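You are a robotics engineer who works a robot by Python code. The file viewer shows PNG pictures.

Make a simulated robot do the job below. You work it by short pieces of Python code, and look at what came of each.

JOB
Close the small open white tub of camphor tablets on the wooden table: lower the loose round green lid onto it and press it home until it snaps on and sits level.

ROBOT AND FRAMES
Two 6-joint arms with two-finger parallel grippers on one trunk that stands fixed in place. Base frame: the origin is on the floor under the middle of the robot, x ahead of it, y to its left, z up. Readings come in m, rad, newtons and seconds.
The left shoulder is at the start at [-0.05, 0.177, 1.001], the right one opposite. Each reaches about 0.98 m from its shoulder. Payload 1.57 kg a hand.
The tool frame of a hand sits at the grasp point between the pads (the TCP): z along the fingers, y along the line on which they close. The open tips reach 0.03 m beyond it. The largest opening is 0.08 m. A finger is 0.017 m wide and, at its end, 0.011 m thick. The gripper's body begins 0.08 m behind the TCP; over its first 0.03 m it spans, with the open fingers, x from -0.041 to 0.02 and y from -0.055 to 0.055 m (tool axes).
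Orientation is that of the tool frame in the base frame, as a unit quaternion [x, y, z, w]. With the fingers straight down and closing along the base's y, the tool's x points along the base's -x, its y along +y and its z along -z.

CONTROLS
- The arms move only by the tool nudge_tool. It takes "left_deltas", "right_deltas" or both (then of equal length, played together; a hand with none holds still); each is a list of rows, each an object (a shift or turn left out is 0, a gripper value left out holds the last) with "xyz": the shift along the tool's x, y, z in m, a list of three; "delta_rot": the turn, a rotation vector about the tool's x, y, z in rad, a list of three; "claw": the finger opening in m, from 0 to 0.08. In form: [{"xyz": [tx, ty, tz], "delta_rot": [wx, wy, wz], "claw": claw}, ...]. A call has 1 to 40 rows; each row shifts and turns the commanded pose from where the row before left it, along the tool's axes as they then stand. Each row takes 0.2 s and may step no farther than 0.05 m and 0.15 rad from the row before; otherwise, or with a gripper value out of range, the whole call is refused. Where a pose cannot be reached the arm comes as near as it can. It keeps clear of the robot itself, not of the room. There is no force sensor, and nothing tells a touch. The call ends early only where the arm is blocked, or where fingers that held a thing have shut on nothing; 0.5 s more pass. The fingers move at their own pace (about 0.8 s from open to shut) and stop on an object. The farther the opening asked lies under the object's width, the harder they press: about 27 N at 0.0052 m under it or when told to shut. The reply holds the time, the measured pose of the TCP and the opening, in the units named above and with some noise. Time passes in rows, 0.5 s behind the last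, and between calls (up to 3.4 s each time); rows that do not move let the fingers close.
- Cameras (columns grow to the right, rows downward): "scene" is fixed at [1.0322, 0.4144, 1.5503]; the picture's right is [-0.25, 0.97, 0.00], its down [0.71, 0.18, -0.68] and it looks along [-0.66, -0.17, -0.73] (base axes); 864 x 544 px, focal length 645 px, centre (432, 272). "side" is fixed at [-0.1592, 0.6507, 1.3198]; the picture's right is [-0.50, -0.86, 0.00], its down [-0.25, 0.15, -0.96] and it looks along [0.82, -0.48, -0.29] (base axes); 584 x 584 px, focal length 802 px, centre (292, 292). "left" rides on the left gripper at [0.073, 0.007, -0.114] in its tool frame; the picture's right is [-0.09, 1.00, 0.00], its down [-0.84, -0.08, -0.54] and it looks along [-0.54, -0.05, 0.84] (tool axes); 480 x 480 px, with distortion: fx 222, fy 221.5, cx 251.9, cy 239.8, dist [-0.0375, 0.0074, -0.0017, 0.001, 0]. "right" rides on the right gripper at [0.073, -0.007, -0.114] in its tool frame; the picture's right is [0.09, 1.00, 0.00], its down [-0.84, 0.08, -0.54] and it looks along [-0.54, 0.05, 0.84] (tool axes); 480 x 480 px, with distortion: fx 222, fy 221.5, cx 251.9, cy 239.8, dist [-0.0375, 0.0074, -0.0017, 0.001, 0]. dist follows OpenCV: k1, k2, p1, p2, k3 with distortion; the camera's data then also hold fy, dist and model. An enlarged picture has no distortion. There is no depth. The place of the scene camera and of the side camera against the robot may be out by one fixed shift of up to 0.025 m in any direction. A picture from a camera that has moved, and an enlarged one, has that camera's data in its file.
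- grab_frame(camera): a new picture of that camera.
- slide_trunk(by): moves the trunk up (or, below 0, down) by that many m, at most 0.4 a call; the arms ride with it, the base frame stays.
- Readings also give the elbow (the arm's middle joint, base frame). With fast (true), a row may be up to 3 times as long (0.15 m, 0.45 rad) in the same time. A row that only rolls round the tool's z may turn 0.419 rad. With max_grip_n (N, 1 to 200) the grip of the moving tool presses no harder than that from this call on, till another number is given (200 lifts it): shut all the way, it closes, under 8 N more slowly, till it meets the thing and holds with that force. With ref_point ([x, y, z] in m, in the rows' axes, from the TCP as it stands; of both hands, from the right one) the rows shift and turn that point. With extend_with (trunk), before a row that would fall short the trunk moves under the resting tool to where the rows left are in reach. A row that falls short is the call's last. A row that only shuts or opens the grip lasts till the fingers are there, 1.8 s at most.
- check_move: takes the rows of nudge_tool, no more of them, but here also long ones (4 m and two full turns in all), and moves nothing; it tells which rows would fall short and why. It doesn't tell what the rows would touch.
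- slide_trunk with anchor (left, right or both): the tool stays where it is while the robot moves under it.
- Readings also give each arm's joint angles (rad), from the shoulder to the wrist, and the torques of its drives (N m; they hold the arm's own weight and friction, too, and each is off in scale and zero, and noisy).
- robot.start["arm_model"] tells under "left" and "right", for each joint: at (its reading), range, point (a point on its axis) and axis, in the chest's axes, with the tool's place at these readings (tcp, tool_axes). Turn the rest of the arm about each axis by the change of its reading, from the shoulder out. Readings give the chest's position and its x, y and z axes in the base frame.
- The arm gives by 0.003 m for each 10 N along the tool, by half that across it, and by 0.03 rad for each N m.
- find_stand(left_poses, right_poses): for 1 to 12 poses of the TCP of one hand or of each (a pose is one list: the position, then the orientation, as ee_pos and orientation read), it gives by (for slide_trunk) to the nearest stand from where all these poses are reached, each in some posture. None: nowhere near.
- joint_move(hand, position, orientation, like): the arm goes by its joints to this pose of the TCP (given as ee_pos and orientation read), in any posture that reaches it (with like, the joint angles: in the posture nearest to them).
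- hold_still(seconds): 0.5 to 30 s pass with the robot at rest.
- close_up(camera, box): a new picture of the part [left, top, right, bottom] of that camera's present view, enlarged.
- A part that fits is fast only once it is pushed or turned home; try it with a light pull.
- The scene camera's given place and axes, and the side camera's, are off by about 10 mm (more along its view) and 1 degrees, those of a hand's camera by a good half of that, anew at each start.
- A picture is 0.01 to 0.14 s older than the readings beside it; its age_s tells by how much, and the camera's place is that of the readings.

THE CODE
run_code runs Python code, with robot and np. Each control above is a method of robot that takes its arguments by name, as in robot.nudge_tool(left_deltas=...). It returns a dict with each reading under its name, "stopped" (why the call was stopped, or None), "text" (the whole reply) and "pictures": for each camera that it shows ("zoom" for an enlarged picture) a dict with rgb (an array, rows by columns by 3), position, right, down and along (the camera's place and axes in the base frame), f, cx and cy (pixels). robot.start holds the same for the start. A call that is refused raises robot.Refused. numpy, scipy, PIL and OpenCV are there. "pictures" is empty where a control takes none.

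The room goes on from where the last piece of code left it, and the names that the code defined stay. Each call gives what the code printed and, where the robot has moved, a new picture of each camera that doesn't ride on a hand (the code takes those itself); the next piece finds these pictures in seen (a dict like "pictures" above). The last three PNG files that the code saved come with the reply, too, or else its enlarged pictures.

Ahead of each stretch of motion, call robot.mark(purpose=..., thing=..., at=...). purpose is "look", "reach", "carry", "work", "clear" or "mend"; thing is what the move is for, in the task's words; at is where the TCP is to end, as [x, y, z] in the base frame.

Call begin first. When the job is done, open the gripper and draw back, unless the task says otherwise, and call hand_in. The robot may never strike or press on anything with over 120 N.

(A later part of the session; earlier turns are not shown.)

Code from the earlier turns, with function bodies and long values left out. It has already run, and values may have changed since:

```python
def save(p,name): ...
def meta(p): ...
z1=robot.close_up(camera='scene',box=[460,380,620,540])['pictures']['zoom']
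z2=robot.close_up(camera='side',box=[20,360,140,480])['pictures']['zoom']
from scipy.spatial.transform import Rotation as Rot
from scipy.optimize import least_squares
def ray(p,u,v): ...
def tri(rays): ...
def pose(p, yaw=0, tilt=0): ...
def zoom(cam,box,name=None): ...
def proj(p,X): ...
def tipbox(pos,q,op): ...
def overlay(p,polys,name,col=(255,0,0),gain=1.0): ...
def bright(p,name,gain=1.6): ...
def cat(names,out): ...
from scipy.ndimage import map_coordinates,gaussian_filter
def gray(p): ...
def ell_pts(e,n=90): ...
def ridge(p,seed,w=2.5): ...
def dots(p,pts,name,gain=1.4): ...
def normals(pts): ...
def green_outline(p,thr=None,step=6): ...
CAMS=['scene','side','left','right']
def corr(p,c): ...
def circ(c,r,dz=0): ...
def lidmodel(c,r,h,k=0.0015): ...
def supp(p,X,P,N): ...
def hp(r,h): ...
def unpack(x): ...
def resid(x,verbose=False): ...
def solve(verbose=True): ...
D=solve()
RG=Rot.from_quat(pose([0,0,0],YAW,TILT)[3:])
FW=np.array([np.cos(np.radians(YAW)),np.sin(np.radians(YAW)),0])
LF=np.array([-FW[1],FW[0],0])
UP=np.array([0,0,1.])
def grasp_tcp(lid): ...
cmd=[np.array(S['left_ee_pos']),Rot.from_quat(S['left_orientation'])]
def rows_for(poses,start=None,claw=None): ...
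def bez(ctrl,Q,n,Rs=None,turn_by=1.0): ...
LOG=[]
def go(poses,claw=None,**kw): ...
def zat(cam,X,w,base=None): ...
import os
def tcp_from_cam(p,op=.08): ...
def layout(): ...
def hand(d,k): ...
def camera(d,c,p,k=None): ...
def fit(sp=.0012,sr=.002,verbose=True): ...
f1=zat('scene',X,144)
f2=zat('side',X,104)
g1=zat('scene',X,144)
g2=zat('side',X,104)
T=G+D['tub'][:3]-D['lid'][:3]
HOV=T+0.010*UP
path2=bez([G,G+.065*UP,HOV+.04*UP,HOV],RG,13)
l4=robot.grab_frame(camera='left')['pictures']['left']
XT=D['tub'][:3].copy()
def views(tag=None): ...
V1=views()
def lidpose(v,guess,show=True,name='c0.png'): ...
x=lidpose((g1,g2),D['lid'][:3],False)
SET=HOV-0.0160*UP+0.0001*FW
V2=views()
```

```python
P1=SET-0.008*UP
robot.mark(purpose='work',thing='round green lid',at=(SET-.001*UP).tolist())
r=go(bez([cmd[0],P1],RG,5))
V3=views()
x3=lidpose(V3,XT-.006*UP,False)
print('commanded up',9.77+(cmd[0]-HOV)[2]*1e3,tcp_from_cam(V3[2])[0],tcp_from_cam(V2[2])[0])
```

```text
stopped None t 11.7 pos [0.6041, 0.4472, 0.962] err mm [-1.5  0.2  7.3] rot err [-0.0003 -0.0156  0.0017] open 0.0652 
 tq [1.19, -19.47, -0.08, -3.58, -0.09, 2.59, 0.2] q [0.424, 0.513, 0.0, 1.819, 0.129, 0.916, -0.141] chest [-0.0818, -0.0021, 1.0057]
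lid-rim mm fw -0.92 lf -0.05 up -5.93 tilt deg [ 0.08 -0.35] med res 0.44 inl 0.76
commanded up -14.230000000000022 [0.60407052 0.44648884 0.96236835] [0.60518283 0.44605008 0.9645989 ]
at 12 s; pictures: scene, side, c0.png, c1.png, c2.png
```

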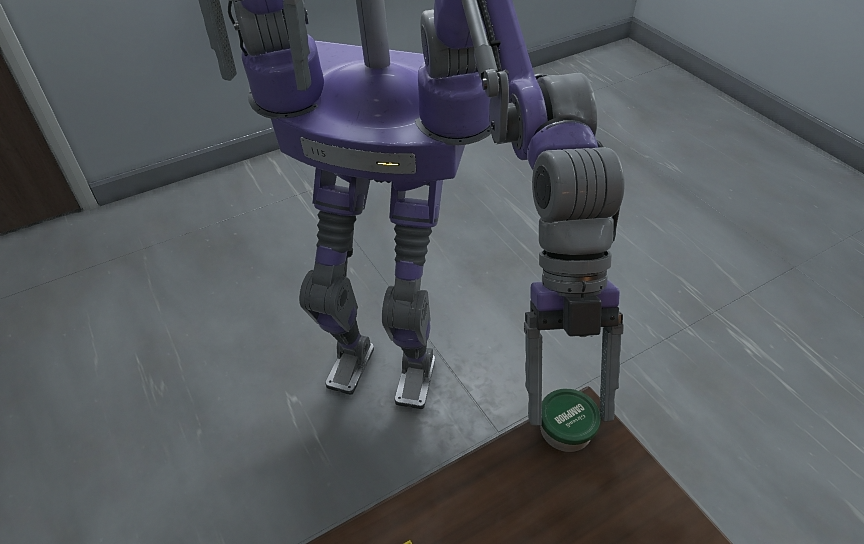

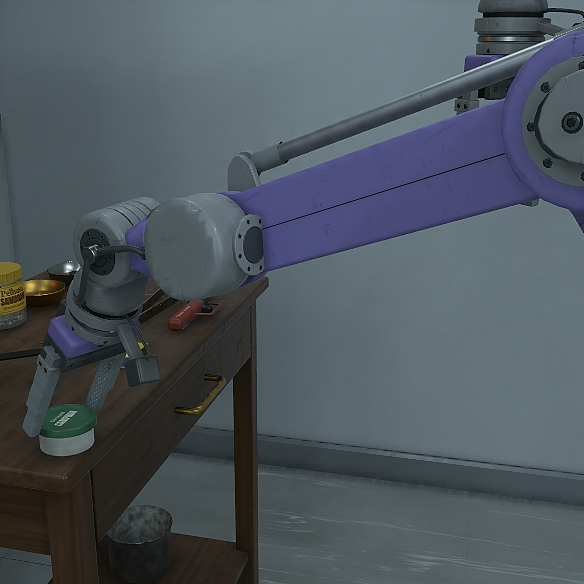

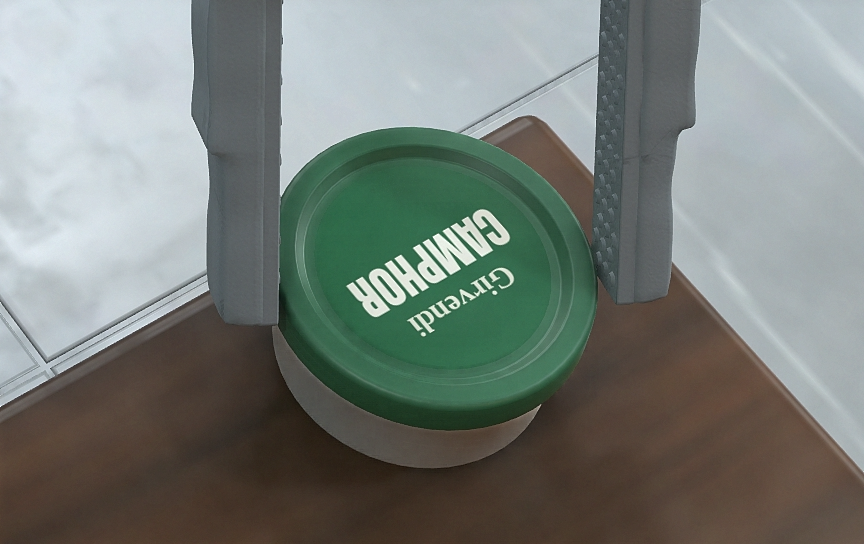

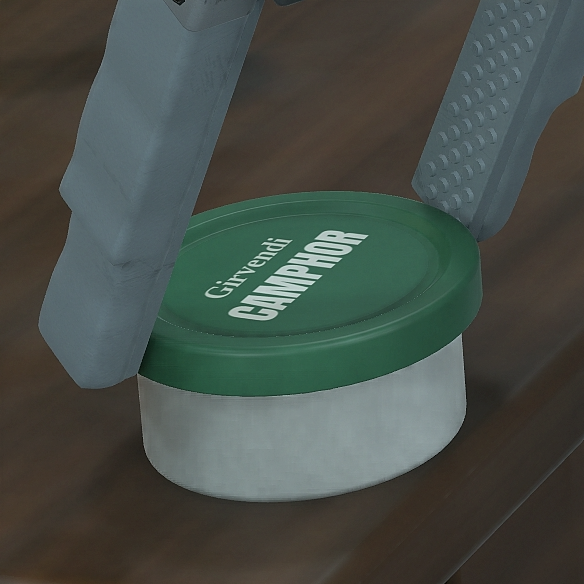

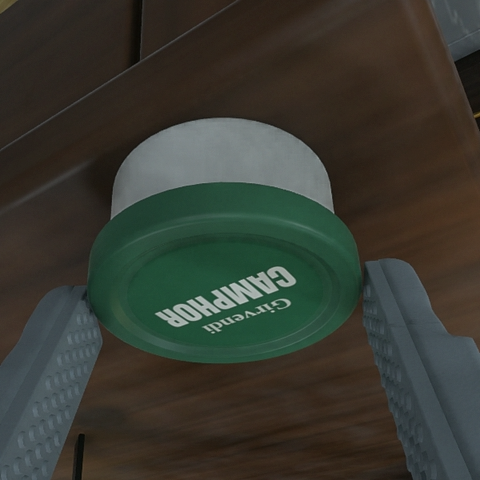

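```python
P2=P1-0.007*UP+0.001*FW
robot.mark(purpose='work',thing='round green lid',at=(SET-.002*UP).tolist())
r=go(bez([cmd[0],P2],RG,5))
def force(r,ref=LOG[3]):
    dt=np.array(r['left_joint torques'])-ref['left_joint torques']
    return np.round(np.linalg.lstsq(np.array([[.203,-.276],[.296,.114],[.12,.22]]),dt[[1,3,5]],rcond=None)[0],1)
print('Fz,Fx',force(r))
V4=views()
x4=lidpose(V4,XT-.006*UP,False)
print('commanded up',9.77+(cmd[0]-HOV)[2]*1e3,tcp_from_cam(V4[2])[0])
```

```text
stopped None t 12.8 pos [0.6062, 0.448, 0.9605] err mm [-0.4  0.7 12.8] rot err [-0.0016 -0.0198  0.002 ] open 0.0655 
 tq [1.1, -16.95, -0.49, -1.17, -0.06, 3.38, 0.28] q [0.424, 0.517, 0.0, 1.829, 0.127, 0.911, -0.143] chest [-0.0812, -0.0011, 1.0049]
Fz,Fx [28.5  0.4]
lid-rim mm fw -1.24 lf -0.13 up -6.02 tilt deg [-0.07 -0.01] med res 0.45 inl 0.74
commanded up -21.23000000000003 [0.60396761 0.44596728 0.96078847]
at 13 s; pictures: scene, side, c0.png, c1.png, c2.png
```

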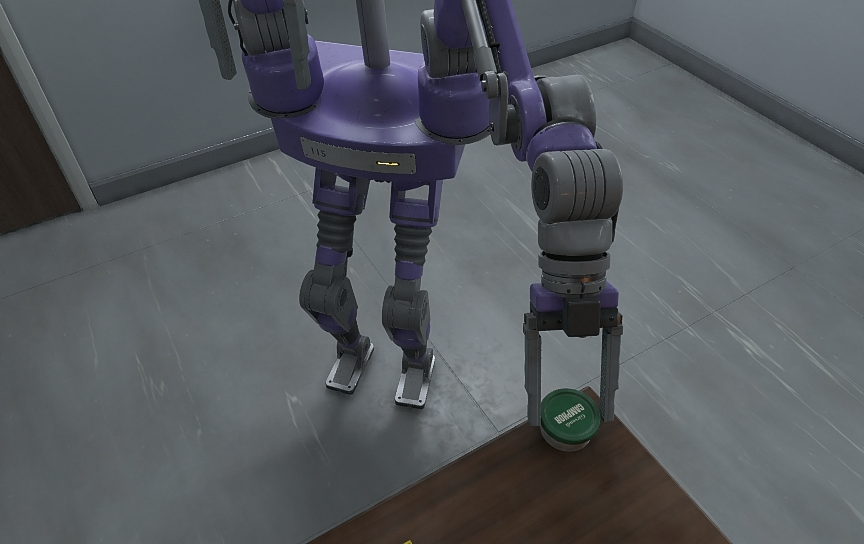

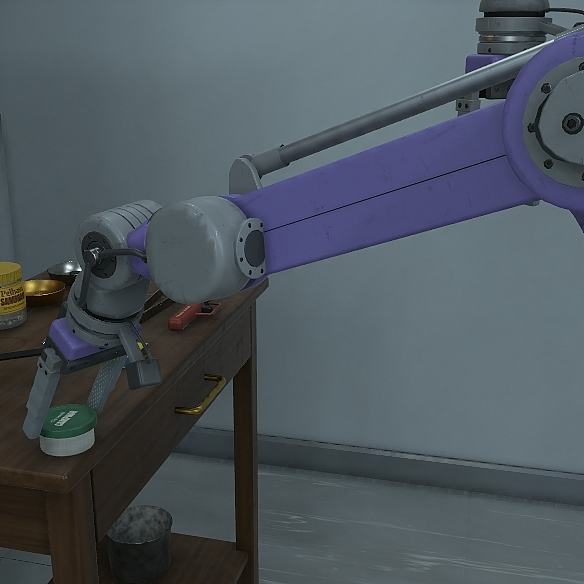

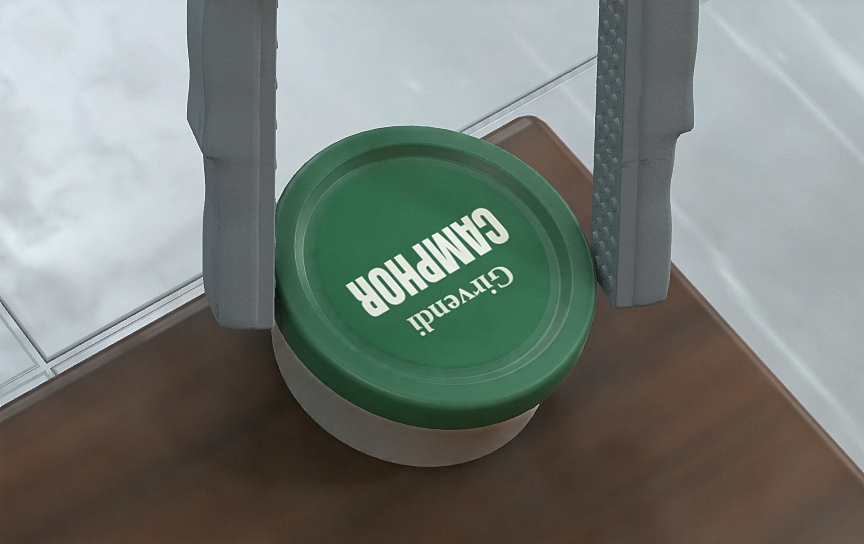

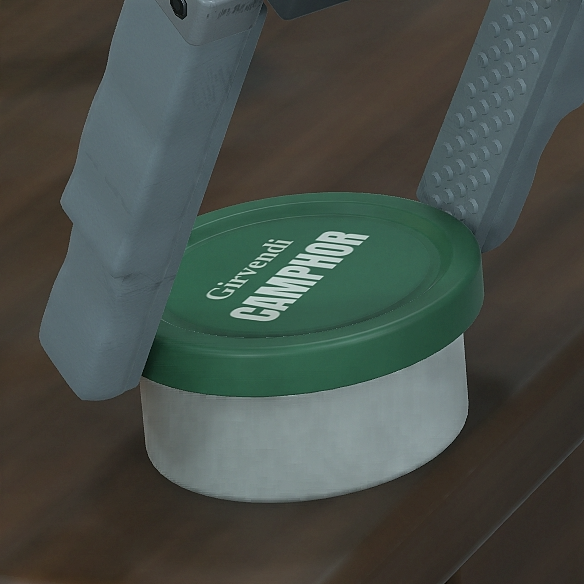

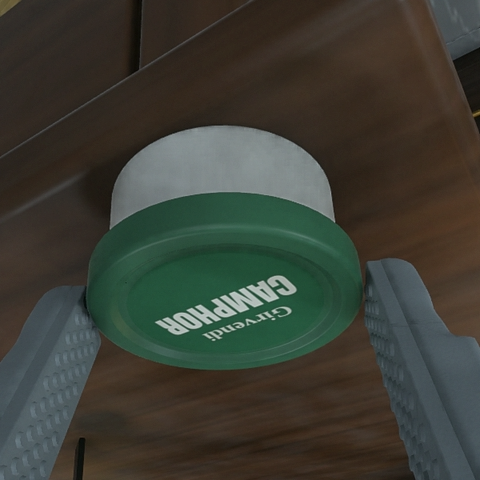

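```python
REST=HOV-0.0176*UP-0.0010*FW
PULL=REST+0.004*UP
robot.mark(purpose='work',thing='round green lid',at=PULL.tolist())
r=go(bez([cmd[0],PULL],RG,6))
print('Fz,Fx',force(r))
V5=views()
x5=lidpose(V5,XT-.002*UP,False)
def bottom_row(p,u):
    g=gaussian_filter(gray(p),1)[:,u-4:u+5].mean(1);d=np.diff(g);return 430+int(np.argmin(d[430:540]))
print('tub foot row, side view',[bottom_row(v[1],270) for v in (V1,V2,V3,V4,V5)])
```

```text
stopped None t 14.5 pos [0.6047, 0.4465, 0.9657] err mm [ 0.1 -0.1  0.6] rot err [0.0013 0.0012 0.0019] open 0.0653 
 tq [2.28, -23.52, -0.99, -9.83, 0.17, -0.3, 0.16] q [0.424, 0.51, 0.0, 1.803, 0.127, 0.929, -0.141] chest [-0.0802, 0.0007, 1.004]
Fz,Fx [-1.8  1.4]
lid-rim mm fw -1.35 lf -0.23 up -0.94 tilt deg [-0.21  1.06] med res 0.43 inl 0.77
tub foot row, side view [497, 497, 501, 502, 475]
at 14 s; pictures: scene, side, c0.png, c1.png, c2.png
```

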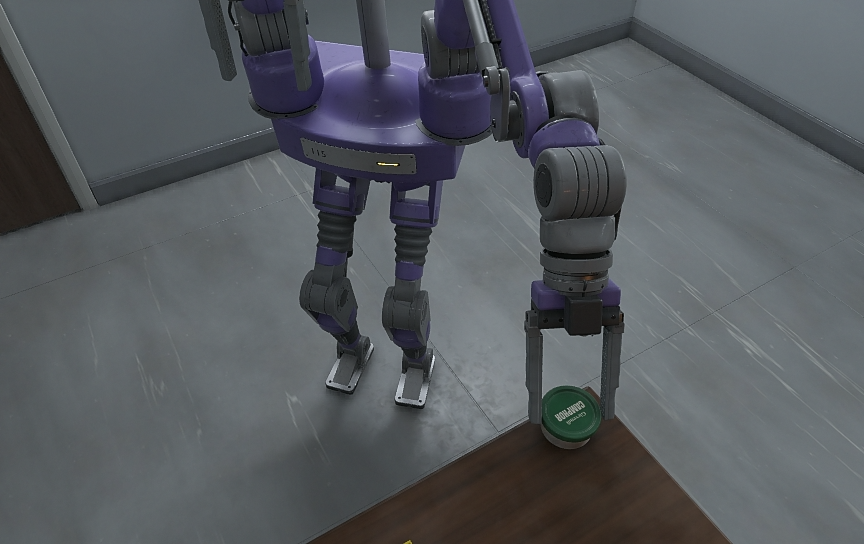

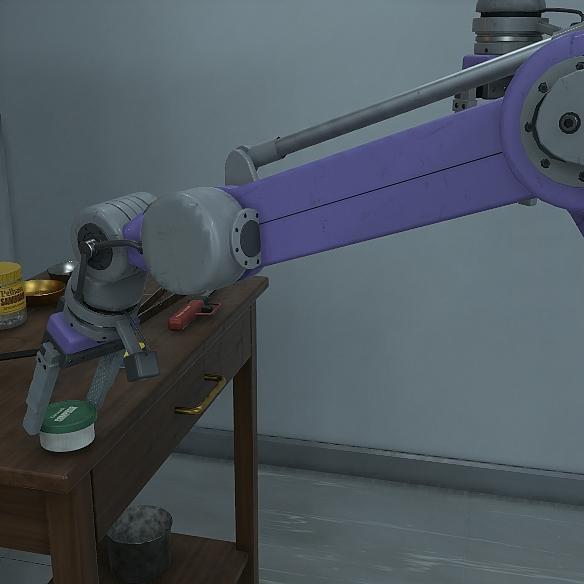

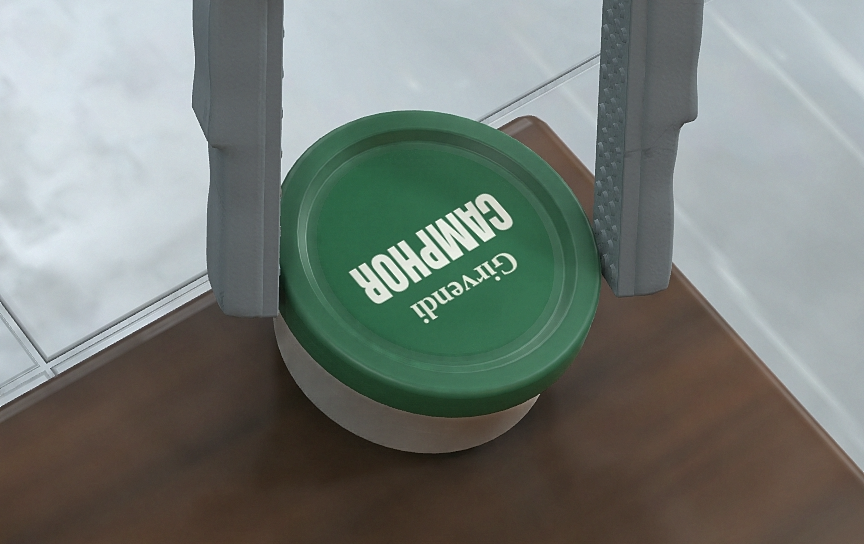

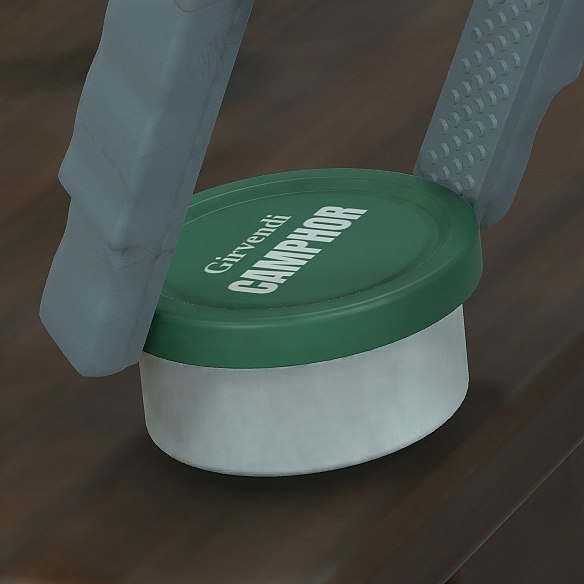

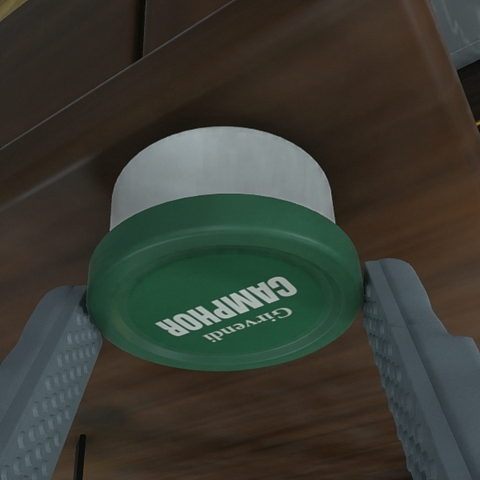

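```python
DOWN=PULL-0.0058*UP+0.0005*FW
robot.mark(purpose='carry',thing='small white tub of camphor tablets',at=DOWN.tolist())
r=go(bez([cmd[0],DOWN],RG,4));print(force(r))
s=zat('side',XT-[0,0,.003],98);br=bottom_row(s,270);print('foot row',br)
if br>=495:
    OUT=DOWN+0.12*UP-0.08*FW
    robot.mark(purpose='clear',thing='round green lid',at=OUT.tolist())
    r=go([(cmd[0],cmd[1])],claw=0.08)
    if r['left_opening']>0.076: r=go(bez([cmd[0],DOWN+.05*UP-.01*FW,OUT],RG,9))
V6=views();x6=lidpose(V6,XT-.006*UP,False);print('foot row',bottom_row(V6[1],270))
```

```text
stopped None t 15.6 pos [0.6063, 0.4479, 0.9604] err mm [1.3 1.1 1.1] rot err [ 0.0002 -0.0053  0.0019] open 0.0653 
 tq [1.83, -22.86, -0.05, -7.45, 0.13, 0.29, 0.22] q [0.424, 0.517, 0.0, 1.817, 0.127, 0.923, -0.143] chest [-0.0804, 0.0005, 1.0041]
[4.5 2.9]
foot row 498
stopped None t 16.2 pos [0.6054, 0.4476, 0.9587] err mm [ 0.4  0.8 -0.6] rot err [0.0013 0.0012 0.0019] open 0.0801 
 tq [1.86, -23.22, -0.23, -9.86, 0.19, -0.24, 0.21] q [0.424, 0.52, 0.0, 1.817, 0.126, 0.93, -0.141] chest [-0.0801, 0.0008, 1.004]
stopped None t 18.5 pos [0.5288, 0.4226, 1.0791] err mm [-0.2  0.5 -0.2] rot err [0.0013 0.0012 0.0019] open 0.0801 
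 tq [2.31, -18.99, -0.67, -9.39, 0.18, -0.26, 0.26] q [0.454, 0.197, 0.0, 1.593, 0.148, 0.935, -0.18] chest [-0.0801, 0.0008, 1.004]
lid-rim mm fw -0.92 lf 0.31 up -5.40 tilt deg [-0.02  0.07] med res 0.23 inl 0.88
foot row 499
at 18 s; pictures: scene, side, c0.png, c1.png, c2.png
```

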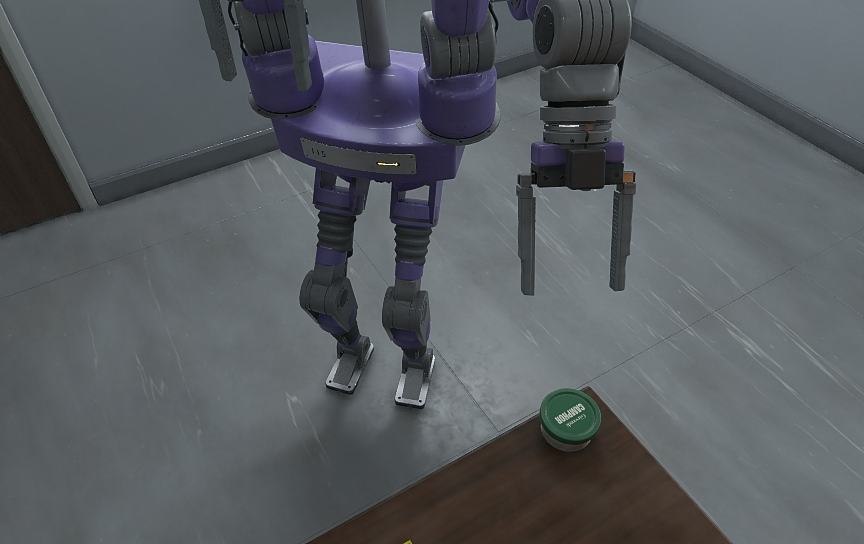

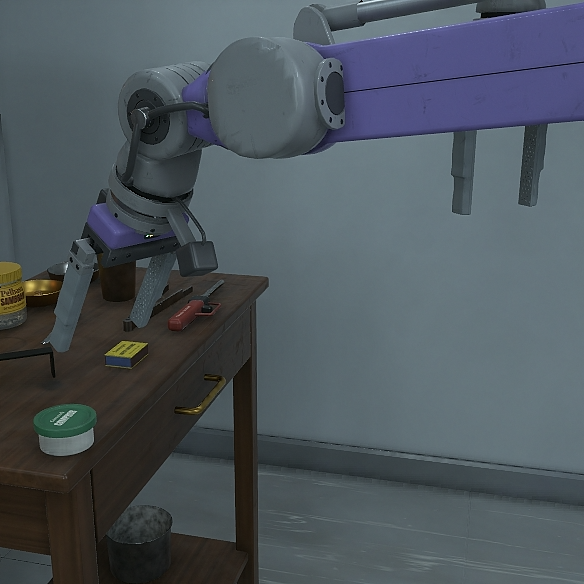

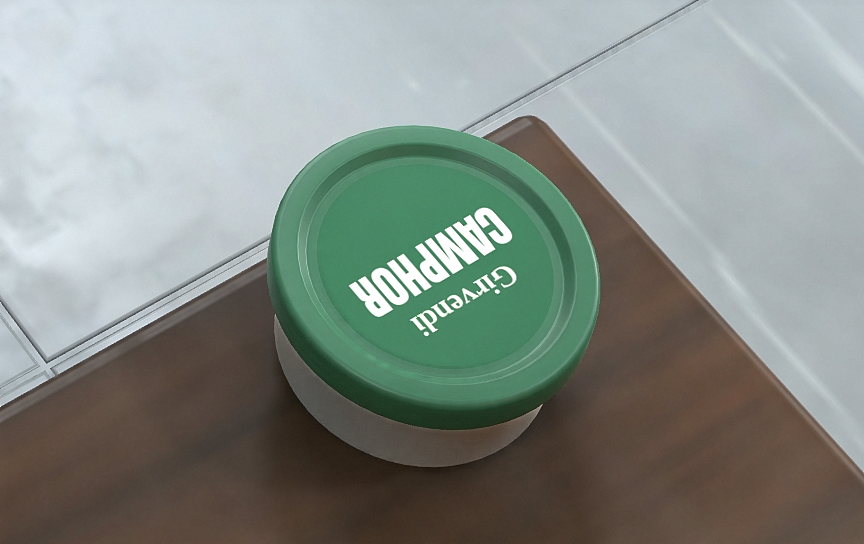

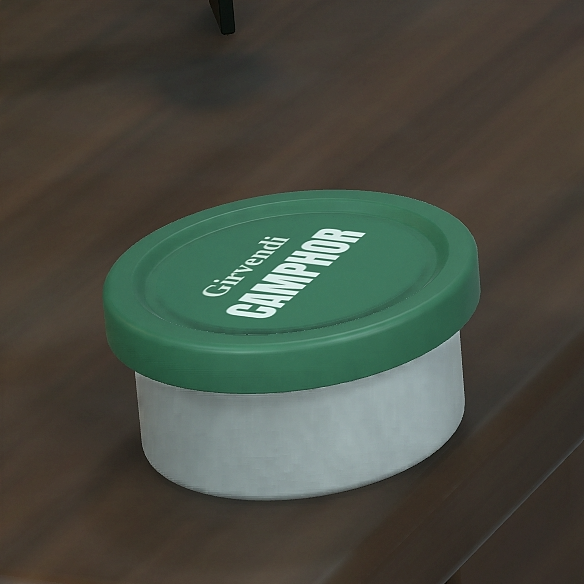

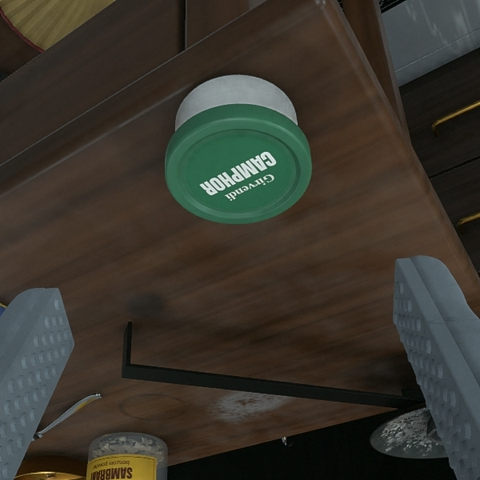

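Request:
hand_in()

```text
Handed in.
```

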